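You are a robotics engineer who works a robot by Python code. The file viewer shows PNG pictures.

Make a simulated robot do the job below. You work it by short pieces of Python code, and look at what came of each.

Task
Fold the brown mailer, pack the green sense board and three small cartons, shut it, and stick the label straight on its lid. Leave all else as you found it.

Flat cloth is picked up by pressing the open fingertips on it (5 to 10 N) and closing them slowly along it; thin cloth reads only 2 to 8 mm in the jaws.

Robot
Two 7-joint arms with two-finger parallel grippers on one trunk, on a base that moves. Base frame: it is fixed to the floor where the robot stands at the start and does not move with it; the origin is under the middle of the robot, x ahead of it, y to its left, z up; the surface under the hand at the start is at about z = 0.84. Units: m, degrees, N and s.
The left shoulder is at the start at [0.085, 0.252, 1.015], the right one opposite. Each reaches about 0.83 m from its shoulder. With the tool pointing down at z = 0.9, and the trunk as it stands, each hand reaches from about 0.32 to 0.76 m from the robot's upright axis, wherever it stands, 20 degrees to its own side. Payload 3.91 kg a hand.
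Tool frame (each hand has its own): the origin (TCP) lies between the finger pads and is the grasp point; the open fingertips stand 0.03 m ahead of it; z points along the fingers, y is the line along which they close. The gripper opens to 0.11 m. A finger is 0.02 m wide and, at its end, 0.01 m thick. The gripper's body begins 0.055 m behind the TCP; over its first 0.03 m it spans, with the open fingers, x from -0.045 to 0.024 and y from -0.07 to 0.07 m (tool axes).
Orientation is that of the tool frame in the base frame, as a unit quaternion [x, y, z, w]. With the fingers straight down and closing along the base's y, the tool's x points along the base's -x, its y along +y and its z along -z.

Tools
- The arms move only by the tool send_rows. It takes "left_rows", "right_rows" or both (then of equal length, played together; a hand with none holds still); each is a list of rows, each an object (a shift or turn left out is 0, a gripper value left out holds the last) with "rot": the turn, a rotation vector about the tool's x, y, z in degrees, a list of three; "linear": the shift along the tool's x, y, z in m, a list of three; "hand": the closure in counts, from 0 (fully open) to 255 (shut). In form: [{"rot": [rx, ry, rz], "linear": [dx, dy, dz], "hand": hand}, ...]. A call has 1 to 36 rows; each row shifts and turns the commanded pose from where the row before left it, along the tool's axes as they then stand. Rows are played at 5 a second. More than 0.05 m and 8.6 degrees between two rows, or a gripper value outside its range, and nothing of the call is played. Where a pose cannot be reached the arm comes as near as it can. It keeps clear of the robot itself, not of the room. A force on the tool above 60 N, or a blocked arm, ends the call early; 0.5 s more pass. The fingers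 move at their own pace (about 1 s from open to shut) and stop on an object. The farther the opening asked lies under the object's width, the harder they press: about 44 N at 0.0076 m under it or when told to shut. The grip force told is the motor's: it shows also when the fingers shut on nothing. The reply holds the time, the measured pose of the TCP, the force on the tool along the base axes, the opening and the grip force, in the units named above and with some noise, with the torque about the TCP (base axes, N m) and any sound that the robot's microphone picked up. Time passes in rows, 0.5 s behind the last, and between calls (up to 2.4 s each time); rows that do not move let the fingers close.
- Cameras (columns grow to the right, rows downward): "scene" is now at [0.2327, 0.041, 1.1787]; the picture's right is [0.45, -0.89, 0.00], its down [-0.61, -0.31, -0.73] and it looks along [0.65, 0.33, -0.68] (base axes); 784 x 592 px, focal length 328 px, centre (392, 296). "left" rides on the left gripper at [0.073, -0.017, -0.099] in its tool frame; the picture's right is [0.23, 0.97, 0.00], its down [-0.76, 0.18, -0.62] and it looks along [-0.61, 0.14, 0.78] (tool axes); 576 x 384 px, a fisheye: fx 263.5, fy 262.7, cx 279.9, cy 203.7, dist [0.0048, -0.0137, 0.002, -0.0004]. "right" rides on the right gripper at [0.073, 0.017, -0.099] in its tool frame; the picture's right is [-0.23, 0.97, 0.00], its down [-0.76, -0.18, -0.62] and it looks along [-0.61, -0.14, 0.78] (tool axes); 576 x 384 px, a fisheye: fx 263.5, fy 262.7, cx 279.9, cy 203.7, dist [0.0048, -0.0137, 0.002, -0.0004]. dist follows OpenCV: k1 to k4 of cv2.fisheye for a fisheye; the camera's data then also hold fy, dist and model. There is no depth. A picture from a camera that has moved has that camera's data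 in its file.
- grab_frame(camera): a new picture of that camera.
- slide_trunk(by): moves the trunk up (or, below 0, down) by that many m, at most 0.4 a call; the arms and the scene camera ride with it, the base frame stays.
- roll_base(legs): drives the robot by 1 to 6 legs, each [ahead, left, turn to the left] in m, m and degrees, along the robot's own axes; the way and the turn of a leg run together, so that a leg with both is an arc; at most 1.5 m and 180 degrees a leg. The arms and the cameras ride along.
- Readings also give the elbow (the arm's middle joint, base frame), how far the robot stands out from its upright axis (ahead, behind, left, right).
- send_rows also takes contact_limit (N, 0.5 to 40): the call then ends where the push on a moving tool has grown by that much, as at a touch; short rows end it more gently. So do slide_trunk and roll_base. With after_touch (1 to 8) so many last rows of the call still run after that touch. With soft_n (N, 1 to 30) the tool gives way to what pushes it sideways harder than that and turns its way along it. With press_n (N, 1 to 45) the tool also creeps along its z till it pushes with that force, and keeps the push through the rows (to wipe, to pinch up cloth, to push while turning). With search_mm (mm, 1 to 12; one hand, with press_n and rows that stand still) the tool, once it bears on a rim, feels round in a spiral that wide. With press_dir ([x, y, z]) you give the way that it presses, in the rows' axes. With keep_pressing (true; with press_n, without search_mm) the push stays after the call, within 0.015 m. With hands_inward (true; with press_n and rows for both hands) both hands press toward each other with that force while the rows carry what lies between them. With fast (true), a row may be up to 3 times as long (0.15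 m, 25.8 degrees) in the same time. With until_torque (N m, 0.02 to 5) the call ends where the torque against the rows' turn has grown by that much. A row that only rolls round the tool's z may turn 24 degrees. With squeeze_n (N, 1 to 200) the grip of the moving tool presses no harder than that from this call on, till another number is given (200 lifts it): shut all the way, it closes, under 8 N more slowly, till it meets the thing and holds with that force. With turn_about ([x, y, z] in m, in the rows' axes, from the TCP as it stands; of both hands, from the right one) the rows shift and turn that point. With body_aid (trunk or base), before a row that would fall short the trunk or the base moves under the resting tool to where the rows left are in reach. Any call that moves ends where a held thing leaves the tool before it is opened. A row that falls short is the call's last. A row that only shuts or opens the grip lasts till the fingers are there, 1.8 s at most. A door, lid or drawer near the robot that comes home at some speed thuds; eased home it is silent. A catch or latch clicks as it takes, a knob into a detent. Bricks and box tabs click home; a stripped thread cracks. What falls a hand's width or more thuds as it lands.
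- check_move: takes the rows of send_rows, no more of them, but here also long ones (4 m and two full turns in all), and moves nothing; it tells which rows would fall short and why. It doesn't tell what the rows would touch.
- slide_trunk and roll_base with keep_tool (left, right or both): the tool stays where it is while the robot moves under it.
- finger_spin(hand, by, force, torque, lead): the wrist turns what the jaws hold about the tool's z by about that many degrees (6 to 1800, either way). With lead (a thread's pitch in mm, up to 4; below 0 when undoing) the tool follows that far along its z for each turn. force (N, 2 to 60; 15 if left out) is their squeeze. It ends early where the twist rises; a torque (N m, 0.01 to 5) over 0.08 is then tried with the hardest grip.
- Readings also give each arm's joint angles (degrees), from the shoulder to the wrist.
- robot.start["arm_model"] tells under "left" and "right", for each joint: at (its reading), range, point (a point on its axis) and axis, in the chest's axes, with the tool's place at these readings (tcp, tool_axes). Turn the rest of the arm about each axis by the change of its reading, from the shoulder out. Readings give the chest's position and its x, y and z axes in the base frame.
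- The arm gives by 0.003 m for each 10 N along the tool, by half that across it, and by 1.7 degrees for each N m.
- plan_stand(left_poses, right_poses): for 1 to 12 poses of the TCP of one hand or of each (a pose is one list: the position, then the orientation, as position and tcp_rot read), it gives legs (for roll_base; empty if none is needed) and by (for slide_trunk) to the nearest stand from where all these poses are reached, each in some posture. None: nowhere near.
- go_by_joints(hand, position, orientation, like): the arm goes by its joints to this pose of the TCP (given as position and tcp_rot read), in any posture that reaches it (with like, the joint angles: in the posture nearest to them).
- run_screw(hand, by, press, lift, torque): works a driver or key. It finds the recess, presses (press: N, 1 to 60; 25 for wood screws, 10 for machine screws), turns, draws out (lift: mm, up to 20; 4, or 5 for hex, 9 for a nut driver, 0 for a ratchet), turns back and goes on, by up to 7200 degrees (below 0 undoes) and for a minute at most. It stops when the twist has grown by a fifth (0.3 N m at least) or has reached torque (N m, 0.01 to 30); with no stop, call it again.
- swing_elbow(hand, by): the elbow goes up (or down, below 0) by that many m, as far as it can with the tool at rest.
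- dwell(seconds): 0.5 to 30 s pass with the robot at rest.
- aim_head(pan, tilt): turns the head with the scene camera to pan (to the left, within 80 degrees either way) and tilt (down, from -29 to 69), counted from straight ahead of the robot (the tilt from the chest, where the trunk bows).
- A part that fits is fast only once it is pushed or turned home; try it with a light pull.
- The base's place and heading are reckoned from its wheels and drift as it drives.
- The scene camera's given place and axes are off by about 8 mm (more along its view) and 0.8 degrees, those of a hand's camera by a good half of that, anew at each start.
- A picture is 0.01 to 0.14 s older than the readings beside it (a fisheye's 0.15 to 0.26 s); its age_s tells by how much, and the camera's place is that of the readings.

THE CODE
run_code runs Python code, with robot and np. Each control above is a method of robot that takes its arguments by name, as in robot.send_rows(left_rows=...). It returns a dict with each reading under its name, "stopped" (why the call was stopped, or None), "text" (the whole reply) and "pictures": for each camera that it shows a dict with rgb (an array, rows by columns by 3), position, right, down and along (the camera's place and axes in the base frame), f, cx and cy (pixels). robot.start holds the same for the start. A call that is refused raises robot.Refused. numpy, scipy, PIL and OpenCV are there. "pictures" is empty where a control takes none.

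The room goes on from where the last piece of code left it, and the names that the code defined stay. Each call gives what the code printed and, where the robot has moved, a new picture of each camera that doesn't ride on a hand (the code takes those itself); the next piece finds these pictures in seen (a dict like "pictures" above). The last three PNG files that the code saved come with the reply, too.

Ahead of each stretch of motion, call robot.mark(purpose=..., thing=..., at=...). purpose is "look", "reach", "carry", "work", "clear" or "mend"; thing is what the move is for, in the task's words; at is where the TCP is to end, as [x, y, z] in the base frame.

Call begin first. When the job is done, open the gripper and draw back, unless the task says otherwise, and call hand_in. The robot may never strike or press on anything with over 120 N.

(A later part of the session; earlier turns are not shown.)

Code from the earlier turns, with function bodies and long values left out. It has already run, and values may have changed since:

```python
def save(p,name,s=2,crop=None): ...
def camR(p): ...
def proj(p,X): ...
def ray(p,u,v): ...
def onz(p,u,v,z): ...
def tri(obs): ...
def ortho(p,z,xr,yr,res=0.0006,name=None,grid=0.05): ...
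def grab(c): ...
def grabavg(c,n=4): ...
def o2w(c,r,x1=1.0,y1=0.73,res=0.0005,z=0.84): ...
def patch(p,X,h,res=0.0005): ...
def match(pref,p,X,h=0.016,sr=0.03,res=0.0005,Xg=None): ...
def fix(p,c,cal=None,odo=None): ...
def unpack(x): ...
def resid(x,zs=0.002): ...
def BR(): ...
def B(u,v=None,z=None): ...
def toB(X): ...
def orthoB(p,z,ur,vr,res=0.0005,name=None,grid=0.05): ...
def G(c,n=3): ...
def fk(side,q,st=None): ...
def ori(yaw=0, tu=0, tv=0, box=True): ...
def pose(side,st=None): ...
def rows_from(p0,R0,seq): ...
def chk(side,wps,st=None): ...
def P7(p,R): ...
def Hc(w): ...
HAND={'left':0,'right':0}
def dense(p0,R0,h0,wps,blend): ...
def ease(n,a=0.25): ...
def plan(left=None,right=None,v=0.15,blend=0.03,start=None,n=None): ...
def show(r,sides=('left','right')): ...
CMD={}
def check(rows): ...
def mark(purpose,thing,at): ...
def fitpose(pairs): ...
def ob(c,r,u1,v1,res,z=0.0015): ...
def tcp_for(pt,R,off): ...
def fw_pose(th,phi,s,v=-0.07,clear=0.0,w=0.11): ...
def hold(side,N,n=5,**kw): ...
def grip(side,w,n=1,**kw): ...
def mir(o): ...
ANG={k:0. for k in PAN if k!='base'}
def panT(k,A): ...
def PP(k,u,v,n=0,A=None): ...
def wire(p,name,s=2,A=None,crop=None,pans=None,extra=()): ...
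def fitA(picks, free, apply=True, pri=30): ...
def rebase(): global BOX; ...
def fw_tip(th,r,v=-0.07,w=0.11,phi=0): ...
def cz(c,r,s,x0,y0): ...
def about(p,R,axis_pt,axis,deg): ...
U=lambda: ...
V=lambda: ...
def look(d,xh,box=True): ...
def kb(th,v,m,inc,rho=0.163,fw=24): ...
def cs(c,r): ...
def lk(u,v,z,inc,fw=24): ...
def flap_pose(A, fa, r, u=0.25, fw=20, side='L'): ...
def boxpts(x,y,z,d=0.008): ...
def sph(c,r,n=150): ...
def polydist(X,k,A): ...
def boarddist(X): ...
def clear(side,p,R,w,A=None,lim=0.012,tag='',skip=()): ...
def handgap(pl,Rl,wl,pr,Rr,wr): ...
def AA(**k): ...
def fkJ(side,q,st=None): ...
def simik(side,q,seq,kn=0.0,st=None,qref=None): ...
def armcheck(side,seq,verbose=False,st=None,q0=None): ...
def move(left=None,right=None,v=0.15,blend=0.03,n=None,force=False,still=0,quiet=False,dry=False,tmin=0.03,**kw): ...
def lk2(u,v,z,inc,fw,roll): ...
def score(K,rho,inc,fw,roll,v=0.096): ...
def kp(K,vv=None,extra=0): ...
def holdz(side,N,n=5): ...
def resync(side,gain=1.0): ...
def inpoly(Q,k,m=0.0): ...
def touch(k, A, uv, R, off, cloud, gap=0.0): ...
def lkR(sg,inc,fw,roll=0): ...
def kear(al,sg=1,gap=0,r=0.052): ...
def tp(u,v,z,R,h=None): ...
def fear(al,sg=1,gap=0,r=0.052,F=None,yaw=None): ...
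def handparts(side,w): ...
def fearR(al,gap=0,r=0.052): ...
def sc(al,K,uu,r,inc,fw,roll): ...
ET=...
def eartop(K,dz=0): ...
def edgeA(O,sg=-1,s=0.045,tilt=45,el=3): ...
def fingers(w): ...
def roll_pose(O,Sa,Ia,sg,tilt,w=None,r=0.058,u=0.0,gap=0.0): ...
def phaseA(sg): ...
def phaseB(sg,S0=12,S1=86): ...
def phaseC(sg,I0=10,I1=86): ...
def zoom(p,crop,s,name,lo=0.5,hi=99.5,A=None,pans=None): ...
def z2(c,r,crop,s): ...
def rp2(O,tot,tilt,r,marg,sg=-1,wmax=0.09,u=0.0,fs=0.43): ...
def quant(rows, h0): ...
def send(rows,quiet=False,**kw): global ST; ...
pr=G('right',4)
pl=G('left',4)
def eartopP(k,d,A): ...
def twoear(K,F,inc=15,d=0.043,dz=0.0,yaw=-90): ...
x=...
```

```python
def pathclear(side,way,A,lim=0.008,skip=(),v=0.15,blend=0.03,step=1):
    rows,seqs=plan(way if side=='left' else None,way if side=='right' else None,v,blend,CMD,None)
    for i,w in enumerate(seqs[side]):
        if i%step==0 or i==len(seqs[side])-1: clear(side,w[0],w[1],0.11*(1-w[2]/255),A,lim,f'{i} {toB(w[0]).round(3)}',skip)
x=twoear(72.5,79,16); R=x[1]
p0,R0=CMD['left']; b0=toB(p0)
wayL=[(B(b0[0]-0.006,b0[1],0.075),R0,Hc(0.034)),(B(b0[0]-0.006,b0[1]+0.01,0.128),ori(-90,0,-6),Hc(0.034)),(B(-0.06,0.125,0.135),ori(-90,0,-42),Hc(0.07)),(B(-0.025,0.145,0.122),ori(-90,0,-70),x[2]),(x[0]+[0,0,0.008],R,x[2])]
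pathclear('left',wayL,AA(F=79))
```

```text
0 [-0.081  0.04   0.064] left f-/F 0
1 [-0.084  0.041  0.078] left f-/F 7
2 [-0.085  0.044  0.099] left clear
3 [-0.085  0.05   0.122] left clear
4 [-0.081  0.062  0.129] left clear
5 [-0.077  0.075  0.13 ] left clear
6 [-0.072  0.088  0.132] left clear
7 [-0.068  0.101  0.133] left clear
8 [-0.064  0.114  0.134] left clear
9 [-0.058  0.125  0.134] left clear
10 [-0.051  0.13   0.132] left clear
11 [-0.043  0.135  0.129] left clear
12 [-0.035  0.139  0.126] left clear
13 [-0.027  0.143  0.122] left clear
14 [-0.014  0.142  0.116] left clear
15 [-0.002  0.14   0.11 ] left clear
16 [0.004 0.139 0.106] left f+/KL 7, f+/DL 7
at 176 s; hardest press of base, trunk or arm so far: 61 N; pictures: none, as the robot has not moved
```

```python
mark('reach','brown mailer: left ears, to hold front and back walls upright',x[0])
r=move(left=wayL,v=0.16,still=1)
ps=G('scene',4); pl=G('left',4)
ANG.update(F=79)
wire(ps,'s.png',2); wire(pl,'l.png',2,pans=['KL','FL','K','F','DL']); save(pl,'l2.png',2)
```

```text
left p [0.5033, 0.5884, 0.9466] B [0.0044 0.1394 0.1056] F [-0.4, -0.2, -0.4] T [0.01, 0.0, 0.0] w 0.1012 g 0.1 q [99.0, 66.5, -60.1, 99.7, 150.2, -66.0, -74.2]
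   >> left joints allow a turn about the tool's z of: [120.0, -250.0] | hardest press of base, trunk or arm so far: 61 N | stops so far: 2, the hardest at 63 N
   err left [-0.1  0.8 -0.5] mm [-0.4 -0.1 -0.2] elbow [0.2307, 0.8949, 0.9662]
at 179 s; hardest press of base, trunk or arm so far: 61 N; pictures: scene, s.png, l.png, l2.png
```

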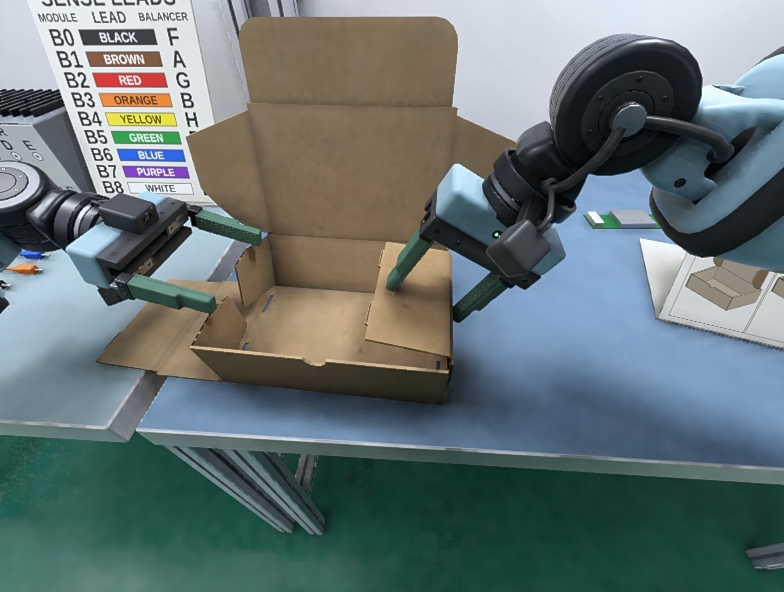

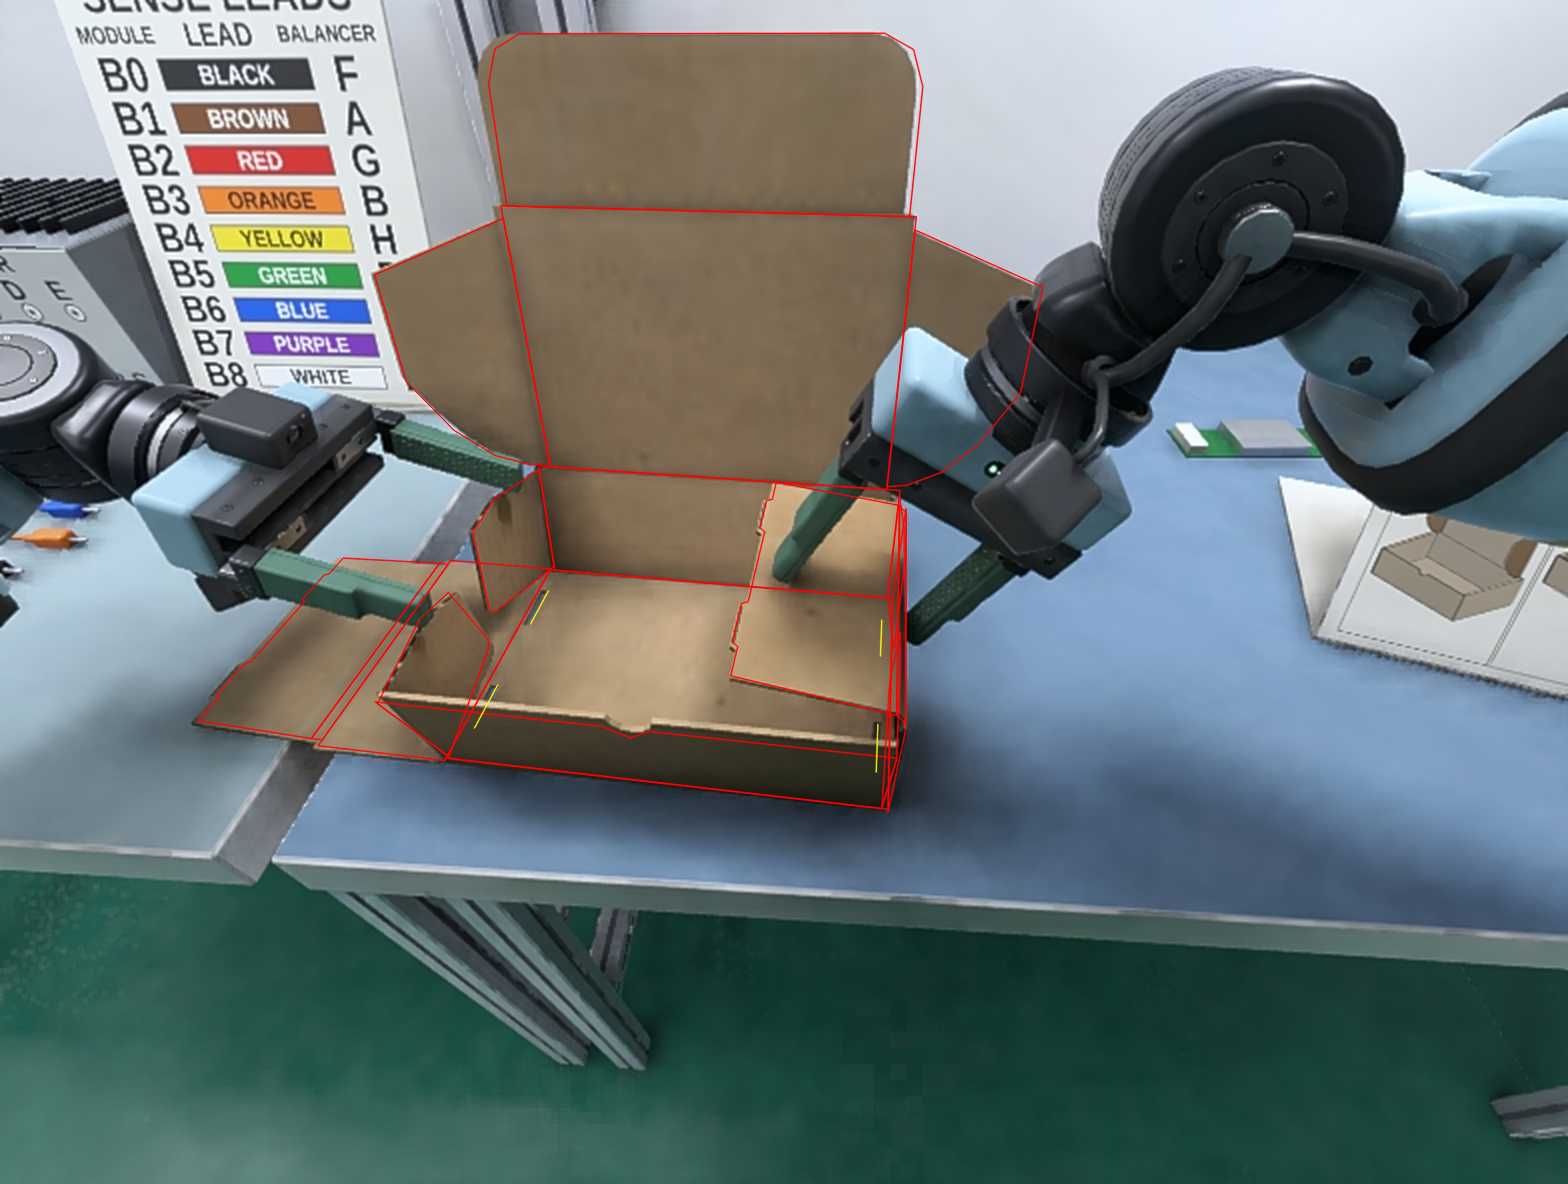

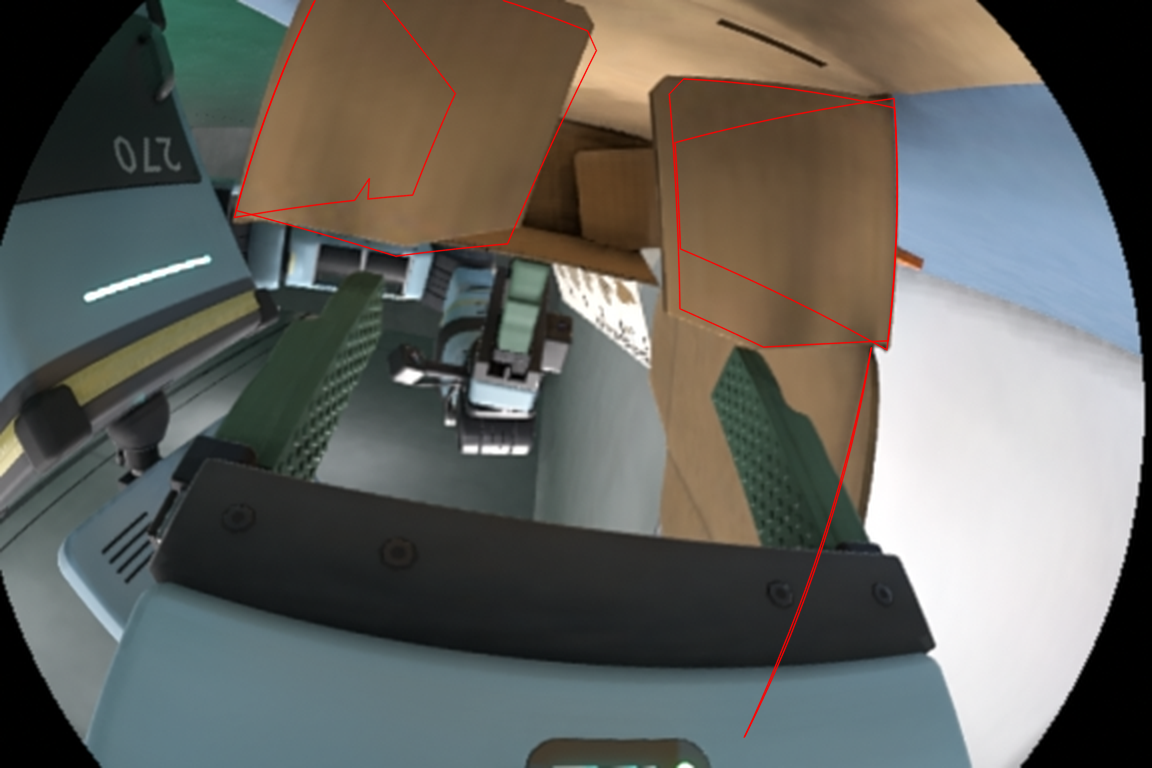

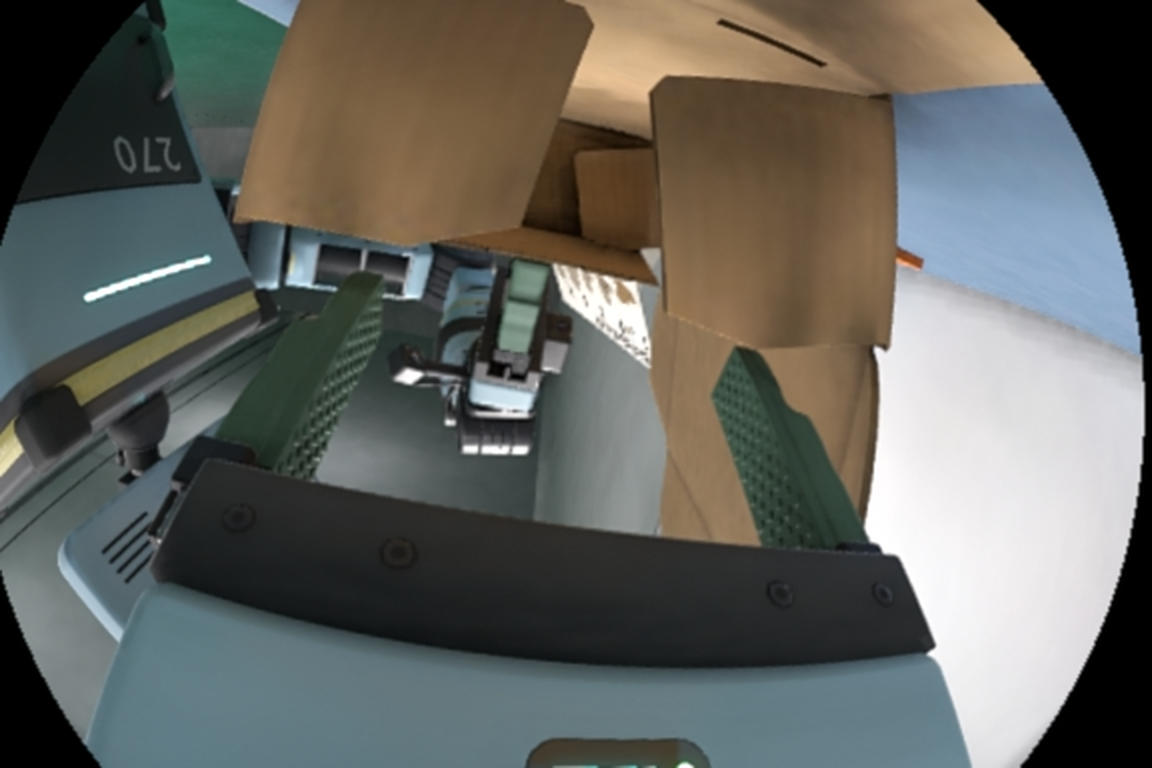

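```python
fitA([(pl,'FL',-0.155,0.122,234,219),(pl,'FL',-0.152,0.171,410,247),(pl,'FL',-0.139,0.196,521,226),(pl,'FL',-0.086,0.196,594,24),(pl,'FL',-0.082,0.192,584,6),
(pl,'KL',0.155,0.122,889,348),(pl,'KL',0.152,0.171,752,349),(pl,'KL',0.139,0.196,666,312),(pl,'KL',0.086,0.196,650,93),(pl,'KL',0.082,0.192,665,76),(pl,'KL',0.082,0.122,891,95),
(ps,'F',-0.157,0.122,383,694),(ps,'F',-0.157,-0.122,897,745),(ps,'K',0.158,0.122,540,466),(ps,'base',-0.0785,0.1255,447,758),(ps,'base',-0.0785,-0.1255,888,807),(ps,'lid',0.311,0.1135,497,207),(ps,'lid',0.311,-0.1135,912,216)],['F','K','FL','KL','lid','du','dv','rz','dz'])
wire(pl,'l.png',2,pans=['KL','FL','K','F','KR','IR','FR'])
zoom(pl,(200,40,350,160),7,'l2.png')
x=twoear(ANG['K'],ANG['F'],16); print(toB(x[0]).round(4),x[4],x[5].round(4),x[6].round(4))
p,R=pose('left')
for s in(1,-1): print(toB(p+R.apply([0.01,s*(0.0506+0.005),0.017])).round(4))
```

```text
{'F': 84.0, 'K': 72.0, 'FL': 86.0, 'KL': 84.8, 'lid': 3.9, 'du': -2.4, 'dv': 0.4, 'rz': 0.8, 'dz': 0.5} res px [5.4 0.7 0.3 0.3 0.5 3.7 1.1 1.7 1.2 1.6 4.2 2.8 1.2 3.7 3.4 0.8 0.5 1.2]
[0.0046 0.1396 0.0988] 0.09452219479835482 [0.0569 0.1271 0.0845] [-0.0477  0.1248  0.0794]
[0.06   0.1256 0.0915]
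[-0.0512  0.1259  0.0913]
at 179 s; hardest press of base, trunk or arm so far: 61 N; pictures: l.png, l2.png
```

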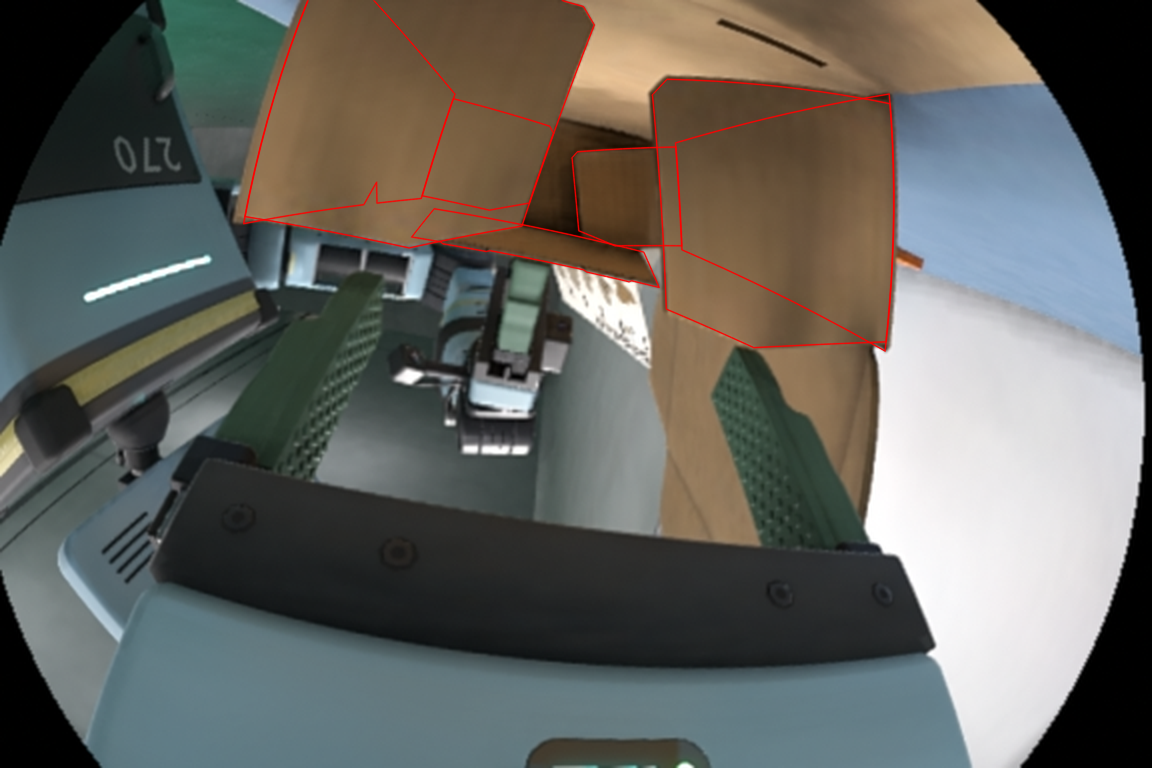

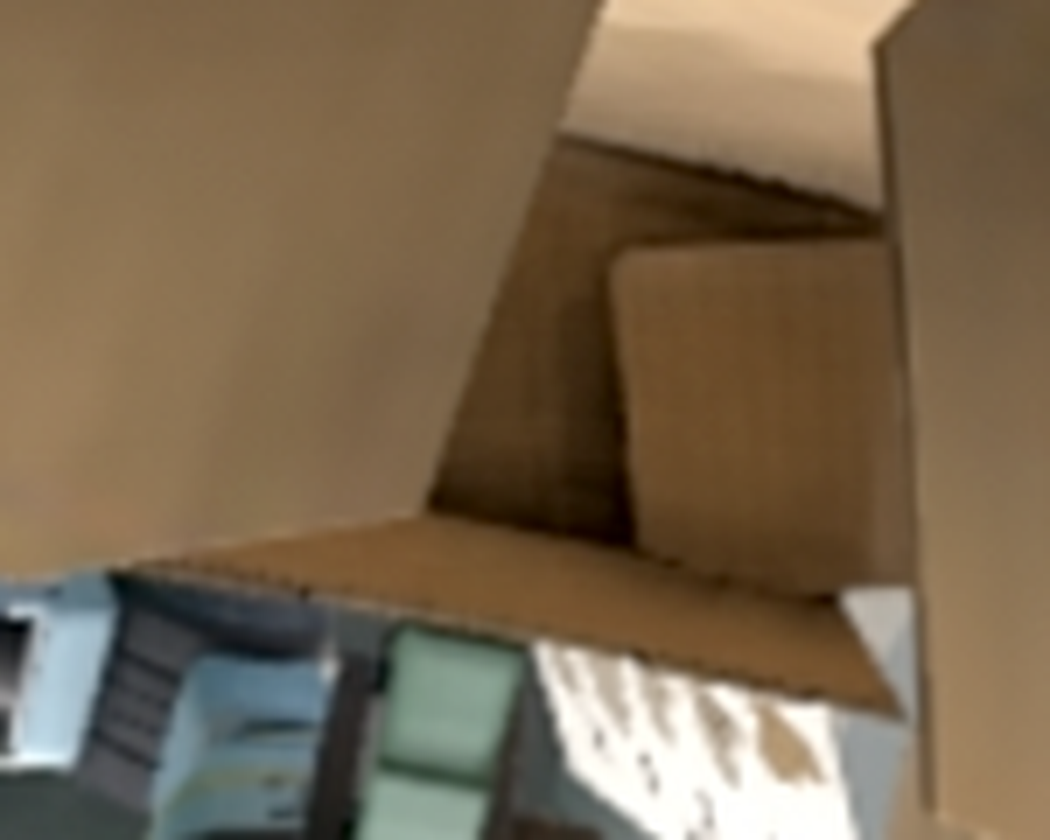

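```python
p,R=CMD['left']
mark('work','brown mailer: hold front and back walls upright by the left ears',B(-0.004,0.139,0.087))
r=move(left=[(p+[0,0,-0.012],R)],n=6,contact_limit=3)
p,R=pose('left')
for s in(1,-1): print(toB(p+R.apply([0.01,s*(0.0506),0.017])).round(4))
pl=G('left',3); wire(pl,'l.png',2,pans=['KL','FL','K','F'])
```

```text
STOPPED: stopped in row 6 (left hand): the force on the tool changed by as much as was asked; the commanded pose now lies on the row's line, as far along as the tool got
left p [0.5018, 0.5875, 0.9389] B [0.0029 0.1385 0.0979] F [0.3, -0.5, 0.6] T [-0.03, -0.03, 0.0] w 0.1011 g 0.2 q [97.8, 66.5, -59.9, 99.7, 149.9, -65.7, -75.2]
   >> left joints allow a turn about the tool's z of: [120.0, -250.0] | hardest press of base, trunk or arm so far: 61 N | stops so far: 2, the hardest at 63 N | stopped in row 6 (left hand): the force on the tool changed by as much as was asked; the commanded pose now lies on the row's line, as far along as the tool got
   err left [-1.5 -0.5  4. ] mm [-0.1 -0.2 -0.1] elbow [0.2269, 0.8948, 0.9587]
[0.0535 0.1246 0.0839]
[-0.0477  0.1249  0.0835]
at 181 s; hardest press of base, trunk or arm so far: 61 N; pictures: scene, l.png
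```

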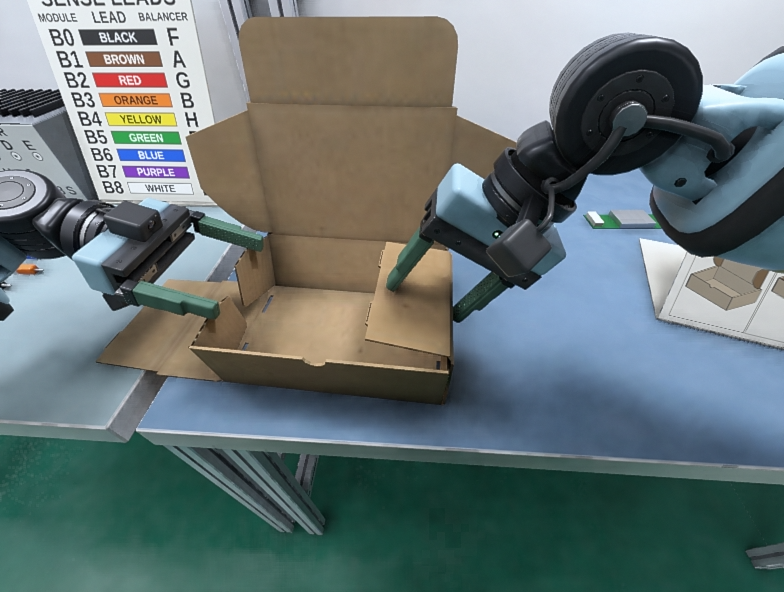

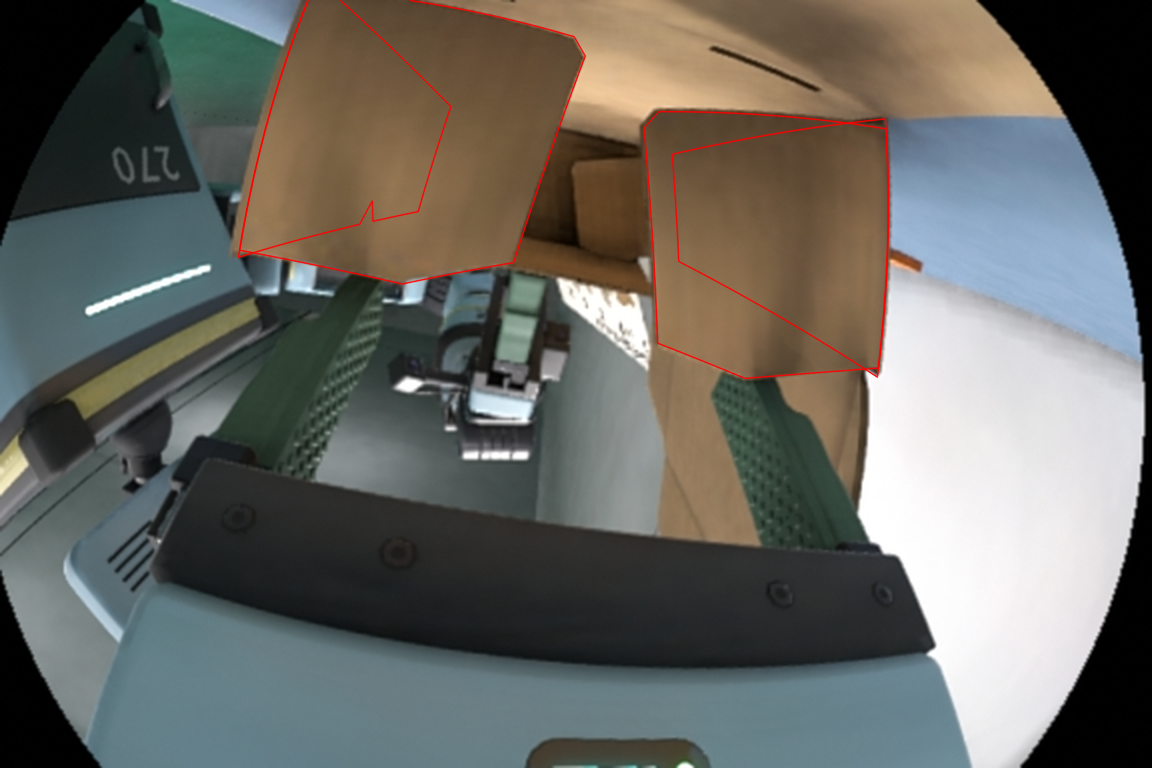

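```python
p0,R=CMD['left']; b0=toB(p0); h0=int(round(HAND['left'])); print(b0,h0)
def arcb(d): a=np.radians(14.6+d); return -0.0852*(np.sin(a)-np.sin(np.radians(14.6))), 0.0852*(np.cos(a)-np.cos(np.radians(14.6)))
seq=[]
for d,itf in [(0.3,0.0012),(3,0.0016),(6.5,0.0016),(10,0.0016)]:
    du,dz=arcb(d); seq.append((B(b0[0]+du,b0[1],b0[2]+dz-itf),R,h0))
for i in range(1,8):
    j=min(i,6); du,dz=arcb(10+8.2*j/6); dw=j*9*0.11/255
    seq.append((B(b0[0]+du+dw/2,b0[1],b0[2]+dz-0.0018),R,h0+9*(i-1)))
for s in seq: print(toB(s[0]).round(4),s[2])
rows=rows_from(p0,R,seq)+[{'linear':[0,0,0]}]*2
r=send({'left_rows':rows}); CMD['left']=(seq[-1][0],R)
ps=G('scene',4); pl=G('left',4)
A=AA(F=90,K=90); wire(pl,'l.png',2,A=A,pans=['KL','FL','K','F']); wire(ps,'s.png',2,A=A,crop=(80,0,560,440))
```

```text
[0.0029 0.1385 0.0979] 21
[0.0025 0.1385 0.0966] 21
[-0.0014  0.1385  0.0951] 21
[-0.0063  0.1385  0.0933] 21
[-0.0111  0.1385  0.0913] 21
[-0.011   0.1385  0.0903] 21
[-0.0108  0.1385  0.0893] 30
[-0.0107  0.1385  0.0884] 39
[-0.0105  0.1385  0.0874] 48
[-0.0103  0.1385  0.0863] 57
[-0.0101  0.1385  0.0853] 66
[-0.0101  0.1385  0.0853] 75
left p [0.4894, 0.5889, 0.9284] B [-0.0095  0.1394  0.0874] F [2.3, 0.7, 7.8] T [-0.11, 0.12, 0.01] w 0.0773 g 0.2 q [95.1, 68.5, -59.3, 102.4, 150.6, -64.2, -76.6]
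   >> left joints allow a turn about the tool's z of: [120.0, -260.0] | hardest press of base, trunk or arm so far: 61 N | stops so far: 2, the hardest at 63 N
at 184 s; hardest press of base, trunk or arm so far: 61 N; pictures: scene, l.png, s.png
```

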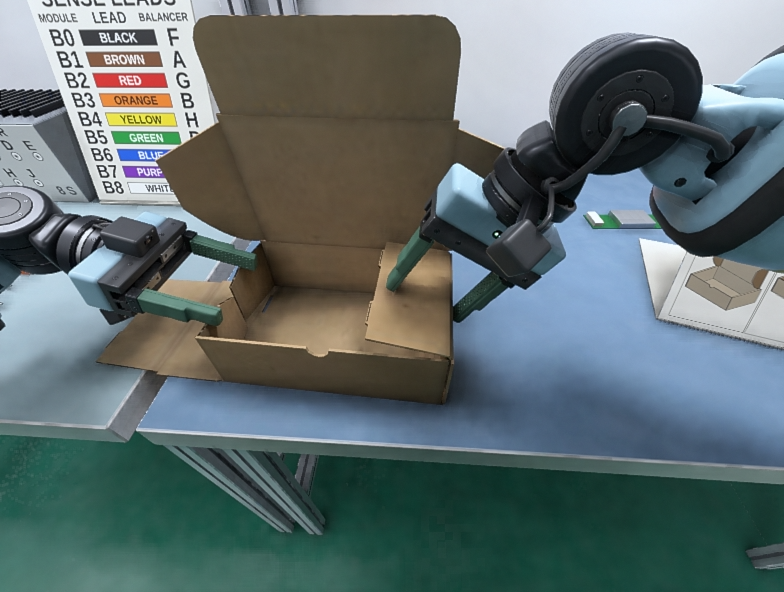

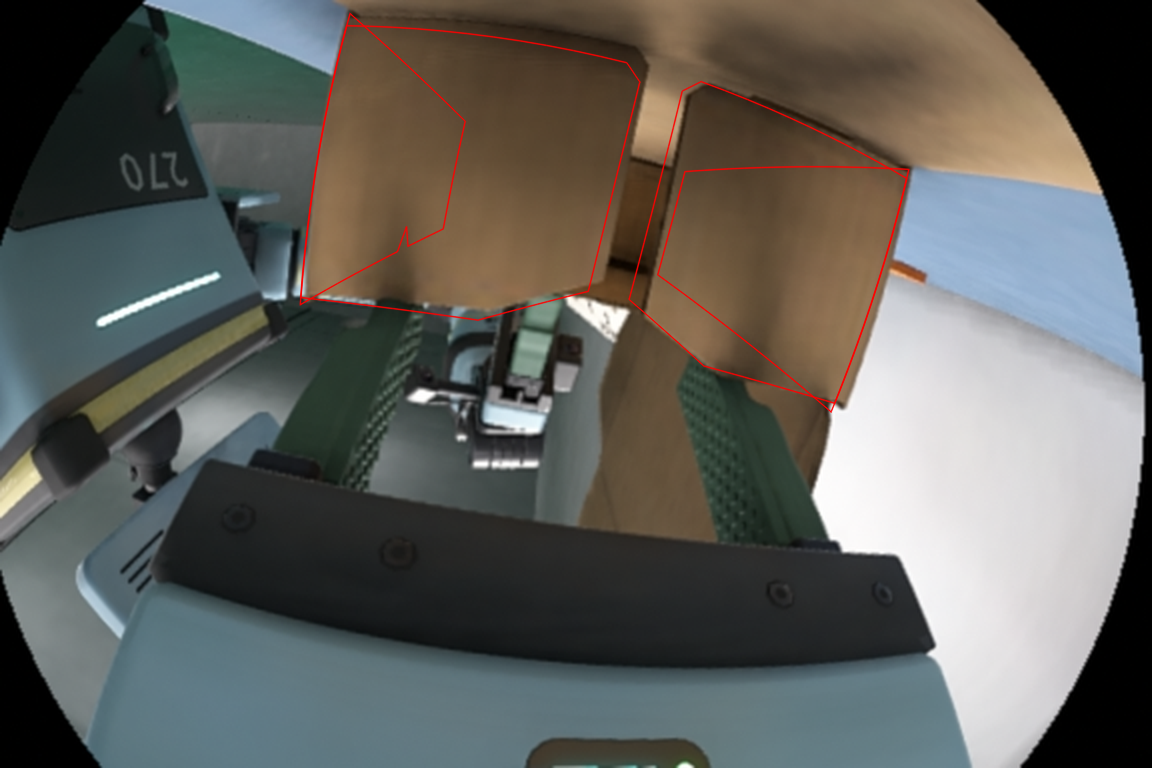

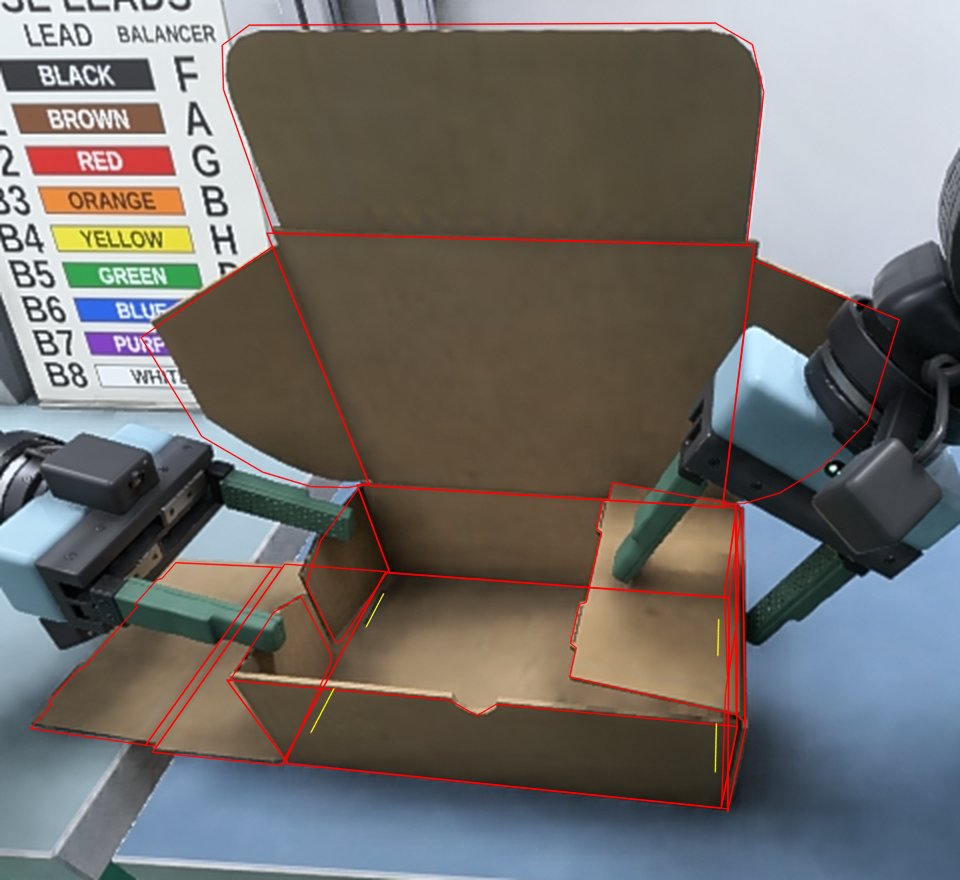

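```python
ps=G('scene',6); pl=G('left',6); pr=G('right',6)
save(pl,'l.png',2); zoom(ps,(340,200,520,420),5,'s.png'); save(pr,'r.png',2)
```

```text
at 184 s; hardest press of base, trunk or arm so far: 61 N; pictures: l.png, s.png, r.png
```

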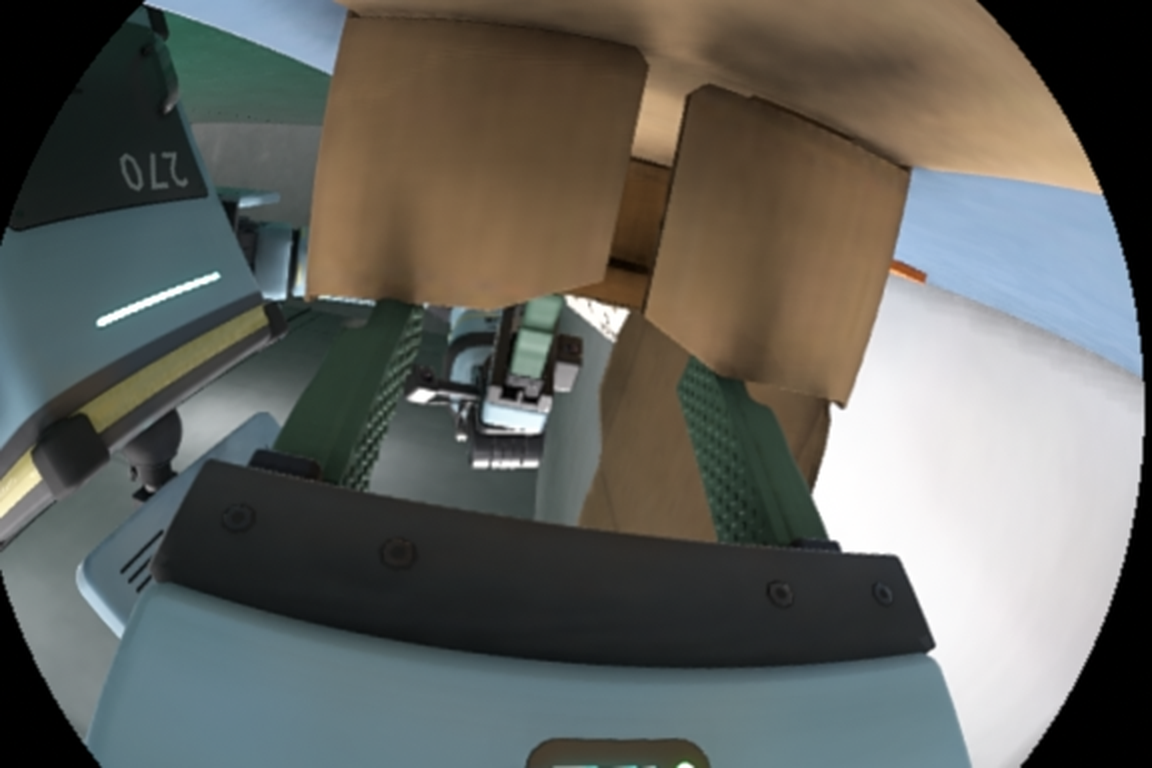

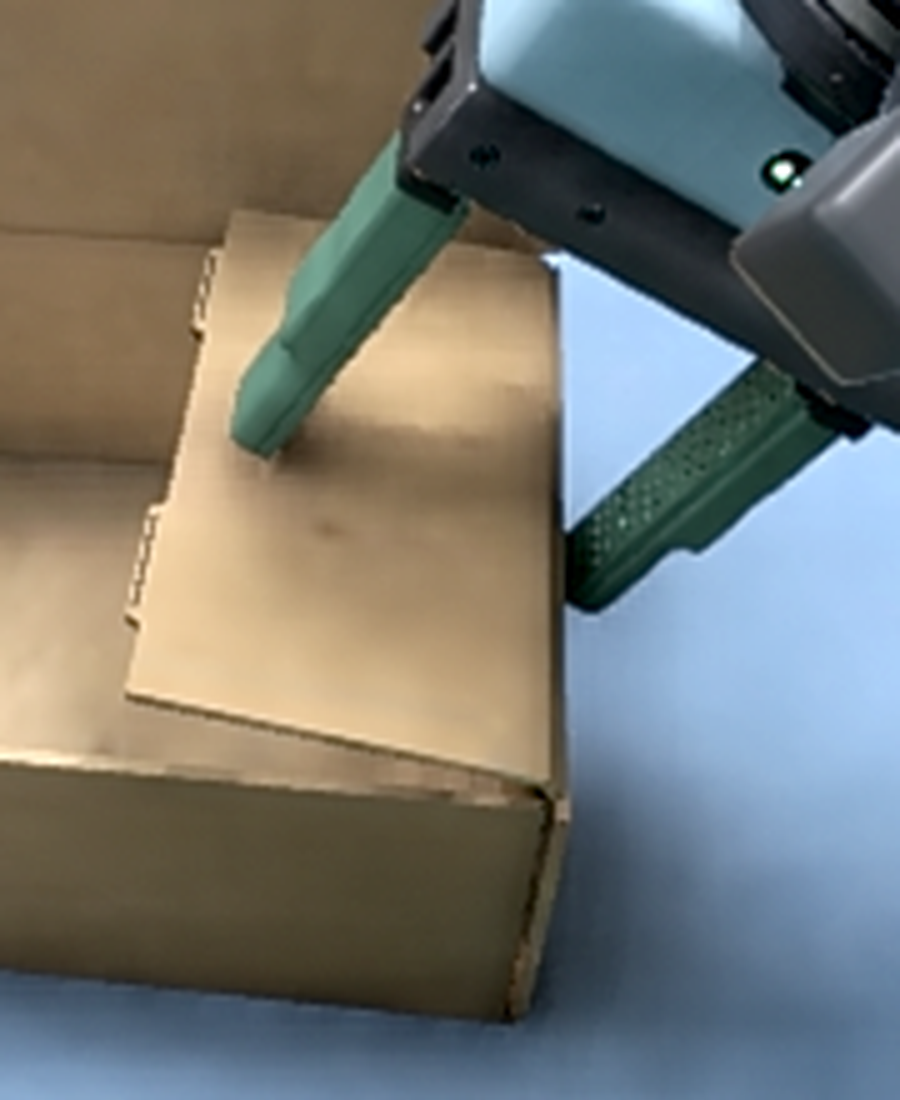

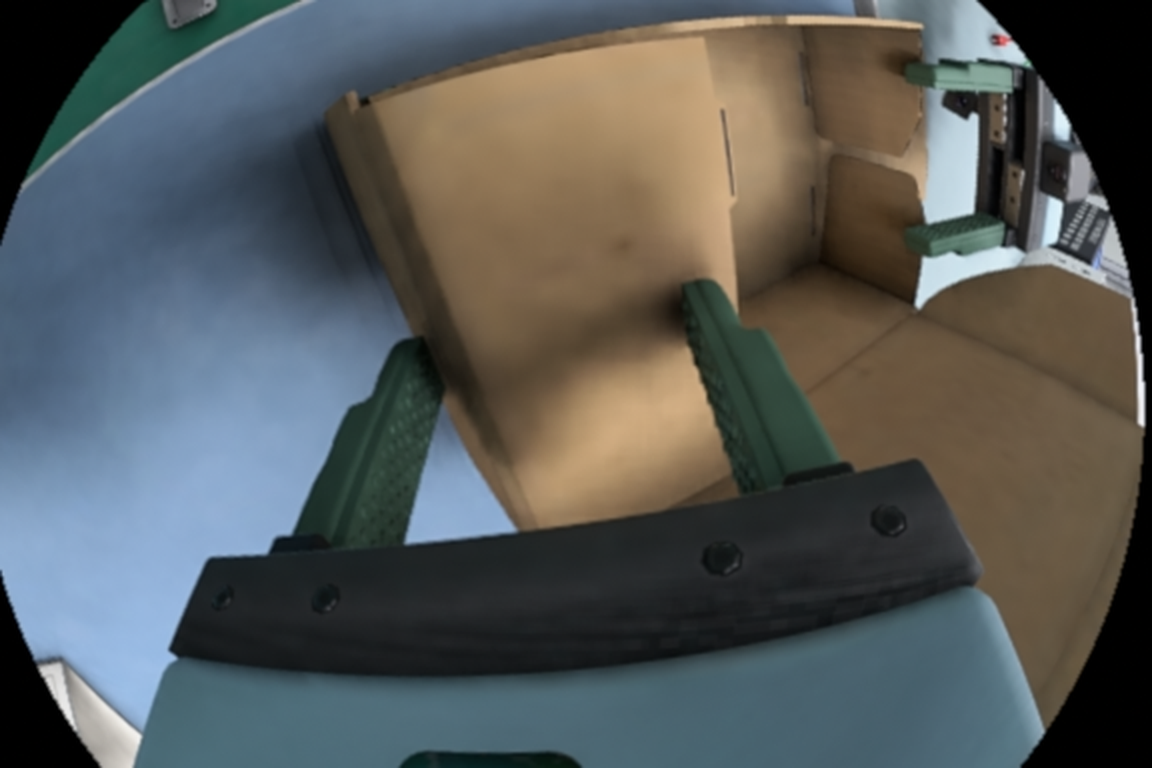

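```python
cr=(340,200,520,420)
fitA([(pl,'FL',-0.155,0.122,311,298),(pl,'FL',-0.152,0.171,490,309),(pl,'FL',-0.139,0.196,603,281),(pl,'FL',-0.086,0.196,648,66),(pl,'FL',-0.082,0.192,636,47),(pl,'FL',-0.082,0.122,352,15),
(pl,'KL',0.155,0.122,843,404),(pl,'KL',0.152,0.171,717,373),(pl,'KL',0.139,0.196,644,315),(pl,'KL',0.086,0.196,688,95),(pl,'KL',0.082,0.192,708,84),(pl,'KL',0.082,0.122,907,168),
(ps,'F',-0.157,-0.122,*z2(545,797,cr,5)),(ps,'base',-0.0785,-0.1255,*z2(522,1019,cr,5)),(ps,'OR',-0.08,-0.204,*z2(564,815,cr,5)),(ps,'IR',-0.073,-0.287,*z2(127,694,cr,5)),(ps,'IR',0.073,-0.287,*z2(231,211,cr,5)),
(pr,'IR',-0.073,-0.287,705,39),(pr,'OR',-0.08,-0.204,351,93),(pr,'F',-0.157,0.122,922,24),(pr,'lid',0.158,0.1135,915,312)],['F','K','FL','KL','du','dv','rz','dz','OR','IR'])
zoom(ps,cr,5,'s.png',pans=['base','F','K','OR','SR','IR']); wire(pl,'l.png',2,pans=['KL','FL','K','F','KR','IR','FR'])
```

```text
{'F': 92.1, 'K': 88.0, 'FL': 83.8, 'KL': 81.8, 'du': -1.9, 'dv': 0.6, 'rz': 0.8, 'dz': -0.5, 'OR': 92.2, 'IR': 37.1} res px [1.3 2.1 0.3 0.4 1.5 3.7 1.  0.5 1.8 1.1 0.8 4.  1.5 1.1 4.5 4.3 3.2 1.  2.8 2.2 3.5]
at 184 s; hardest press of base, trunk or arm so far: 61 N; pictures: s.png, l.png
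```

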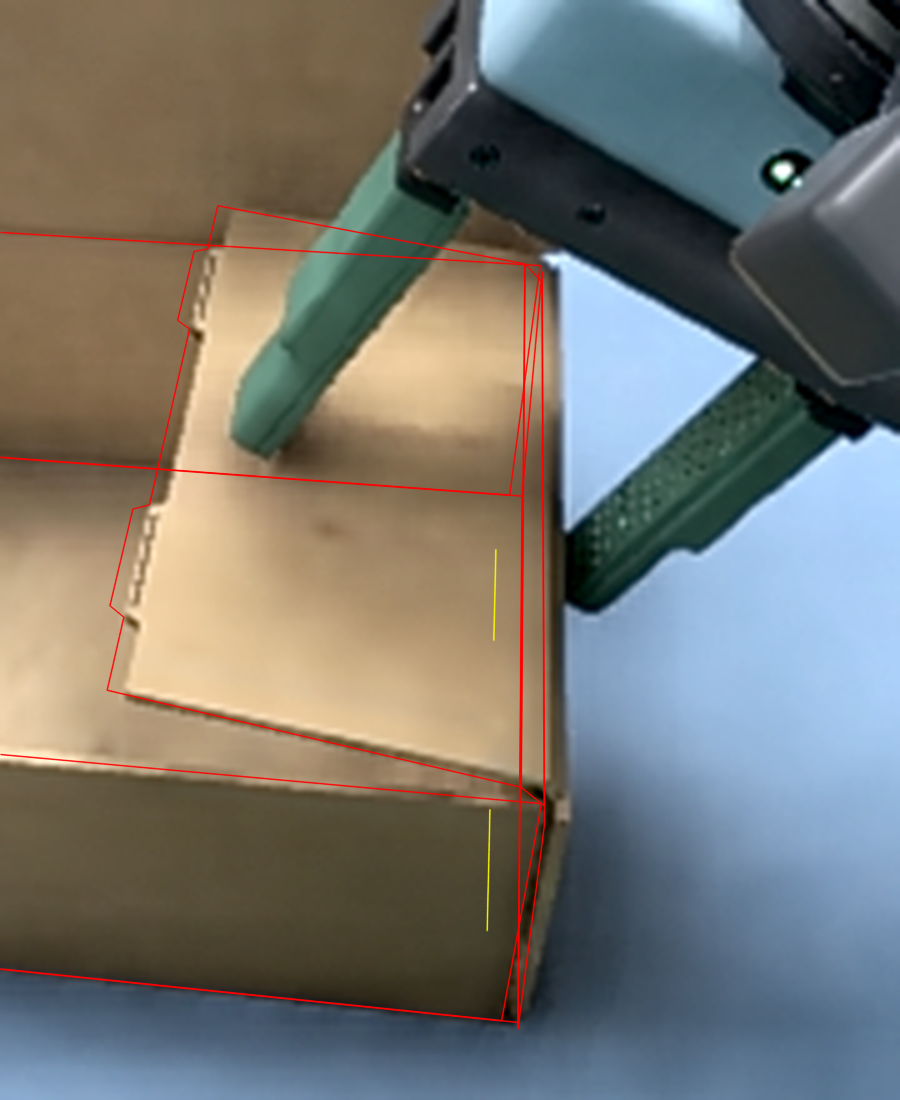

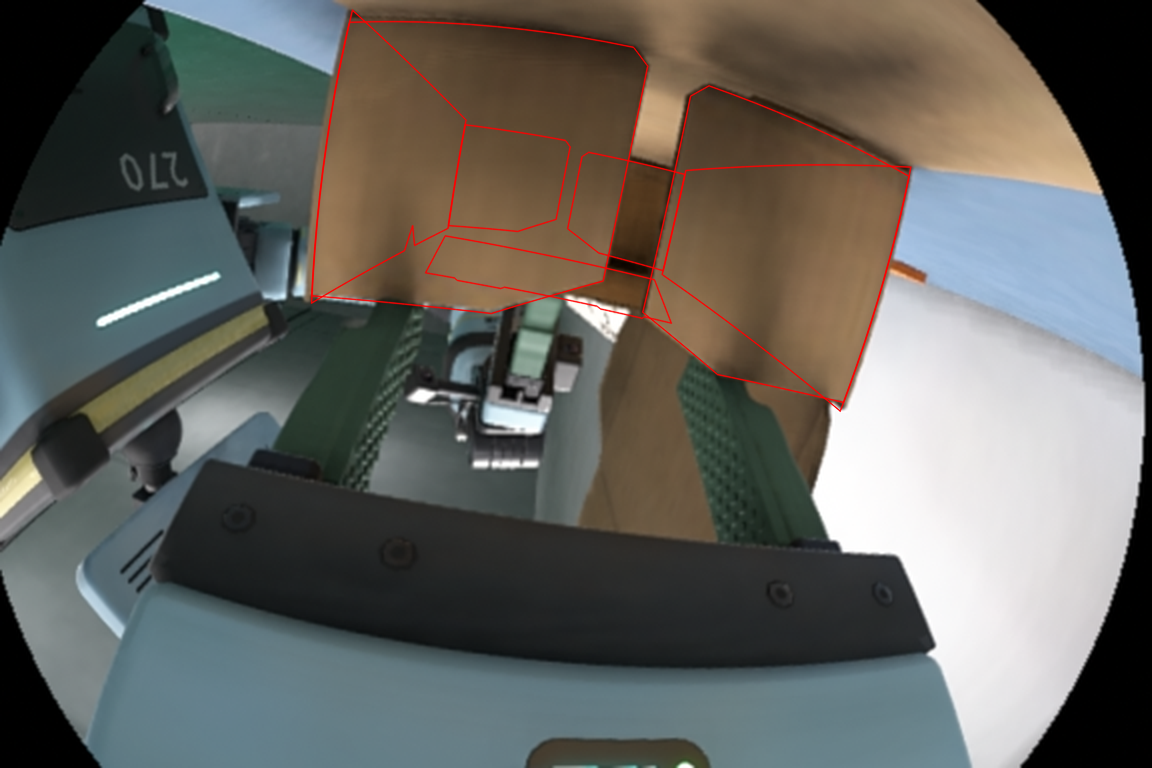

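```python
p0,R0=CMD['left']; bk=p0+R0.apply([0.01,0.0386,0.017]); print(toB(bk))
p1,R1=about(p0,R0,bk,V(),1.0); p1=p1-0.0025*U()
rows=rows_from(p0,R0,[(p1,R1,HAND['left']),(p1,R1,HAND['left']-12)])
r=send({'left_rows':rows}); CMD['left']=(p1,R1)
ANG.update(F=89,K=88,dv=-0.7,du=-1,rz=0.3,dz=0,OR=90,IR=40)
def rollrows(tots,sg=-1,O=89,marg=0.001,u=-0.004,h0=None,r0=0.062,r1=0.052):
    h=h0; seq=[]
    for tot in tots:
        t=np.interp(tot,[80,150],[29,0]); rr=np.interp(tot,[90,170],[r0,r1])
        x=rp2(O,tot,t,rr,marg,sg,u=u,fs=0.5); hn=int(np.floor(Hc(x[4])))
        if hn-h>=8: h=hn
        S_=min(0.5*tot,88); y=roll_pose(O,S_,tot-S_,sg,t,0.11*(1-h/255),rr,u); seq.append((y[0],y[1],h))
    return seq
HAND['right']=89
seq=rollrows(np.arange(84,131,4),h0=89)
for s in seq: print(toB(s[0]).round(4),s[2])
clear('right',seq[-1][0],seq[-1][1],0.11*(1-seq[-1][2]/255),AA(SR=64,IR=64),0.02)
rows=rows_from(*CMD['right'],seq); print(check({'right_rows':rows}))
mark('work','brown mailer: right side wall',seq[-1][0])
r=send({'right_rows':rows},contact_limit=9); resync('right'); show(r,['left'])
ps=G('scene',4); pr=G('right',4)
zoom(ps,(340,200,520,420),5,'s.png'); save(pr,'r.png',2)
```

```text
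[0.0285 0.1247 0.0712]
left p [0.4886, 0.5869, 0.9313] B [-0.0102  0.1374  0.0903] F [1.7, 0.3, 7.1] T [-0.09, 0.21, 0.04] w 0.083 g 0.0 q [95.3, 68.6, -59.4, 102.8, 150.5, -64.1, -75.5]
   >> left joints allow a turn about the tool's z of: [120.0, -260.0] | hardest press of base, trunk or arm so far: 61 N | stops so far: 2, the hardest at 63 N
[-0.0047 -0.1109  0.1031] 89
[-0.0047 -0.1099  0.1002] 89
[-0.0047 -0.1094  0.0972] 89
[-0.0047 -0.1094  0.0943] 89
[-0.0047 -0.1081  0.0921] 97
[-0.0047 -0.1085  0.0893] 97
[-0.0047 -0.1076  0.0871] 105
[-0.0047 -0.1084  0.0845] 105
[-0.0047 -0.1074  0.0825] 115
[-0.0046 -0.1087  0.08  ] 115
[-0.0046 -0.1076  0.0782] 127
[-0.0046 -0.1092  0.076 ] 127
 right f+/IR 1, f-/FR 8, f-/KR 7, f-/OR 5, f-/SR 11, f-/IR 18, body/lid 19, body/DR 19
every row is in reach
right p [0.4864, 0.3395, 0.9178] B [-0.0038 -0.1099  0.0768] F [0.2, 0.9, 2.2] T [0.07, 0.01, -0.01] w 0.055 g 0.4 q [131.4, 19.7, -83.2, 99.6, -81.5, 88.9, -96.8]
   >> right joints allow a turn about the tool's z of: [290.0, -70.0] | hardest press of base, trunk or arm so far: 61 N | stops so far: 2, the hardest at 63 N
left p [0.4885, 0.5869, 0.9313] B [-0.0103  0.1374  0.0903] F [1.4, 0.3, 7.4] T [-0.08, 0.23, 0.02] w 0.0831 g 0.0 q [95.2, 68.6, -59.4, 102.8, 150.6, -64.1, -75.4]
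   >> right joints allow a turn about the tool's z of: [290.0, -70.0] | hardest press of base, trunk or arm so far: 61 N | stops so far: 2, the hardest at 63 N
at 188 s; hardest press of base, trunk or arm so far: 61 N; pictures: scene, s.png, r.png
```

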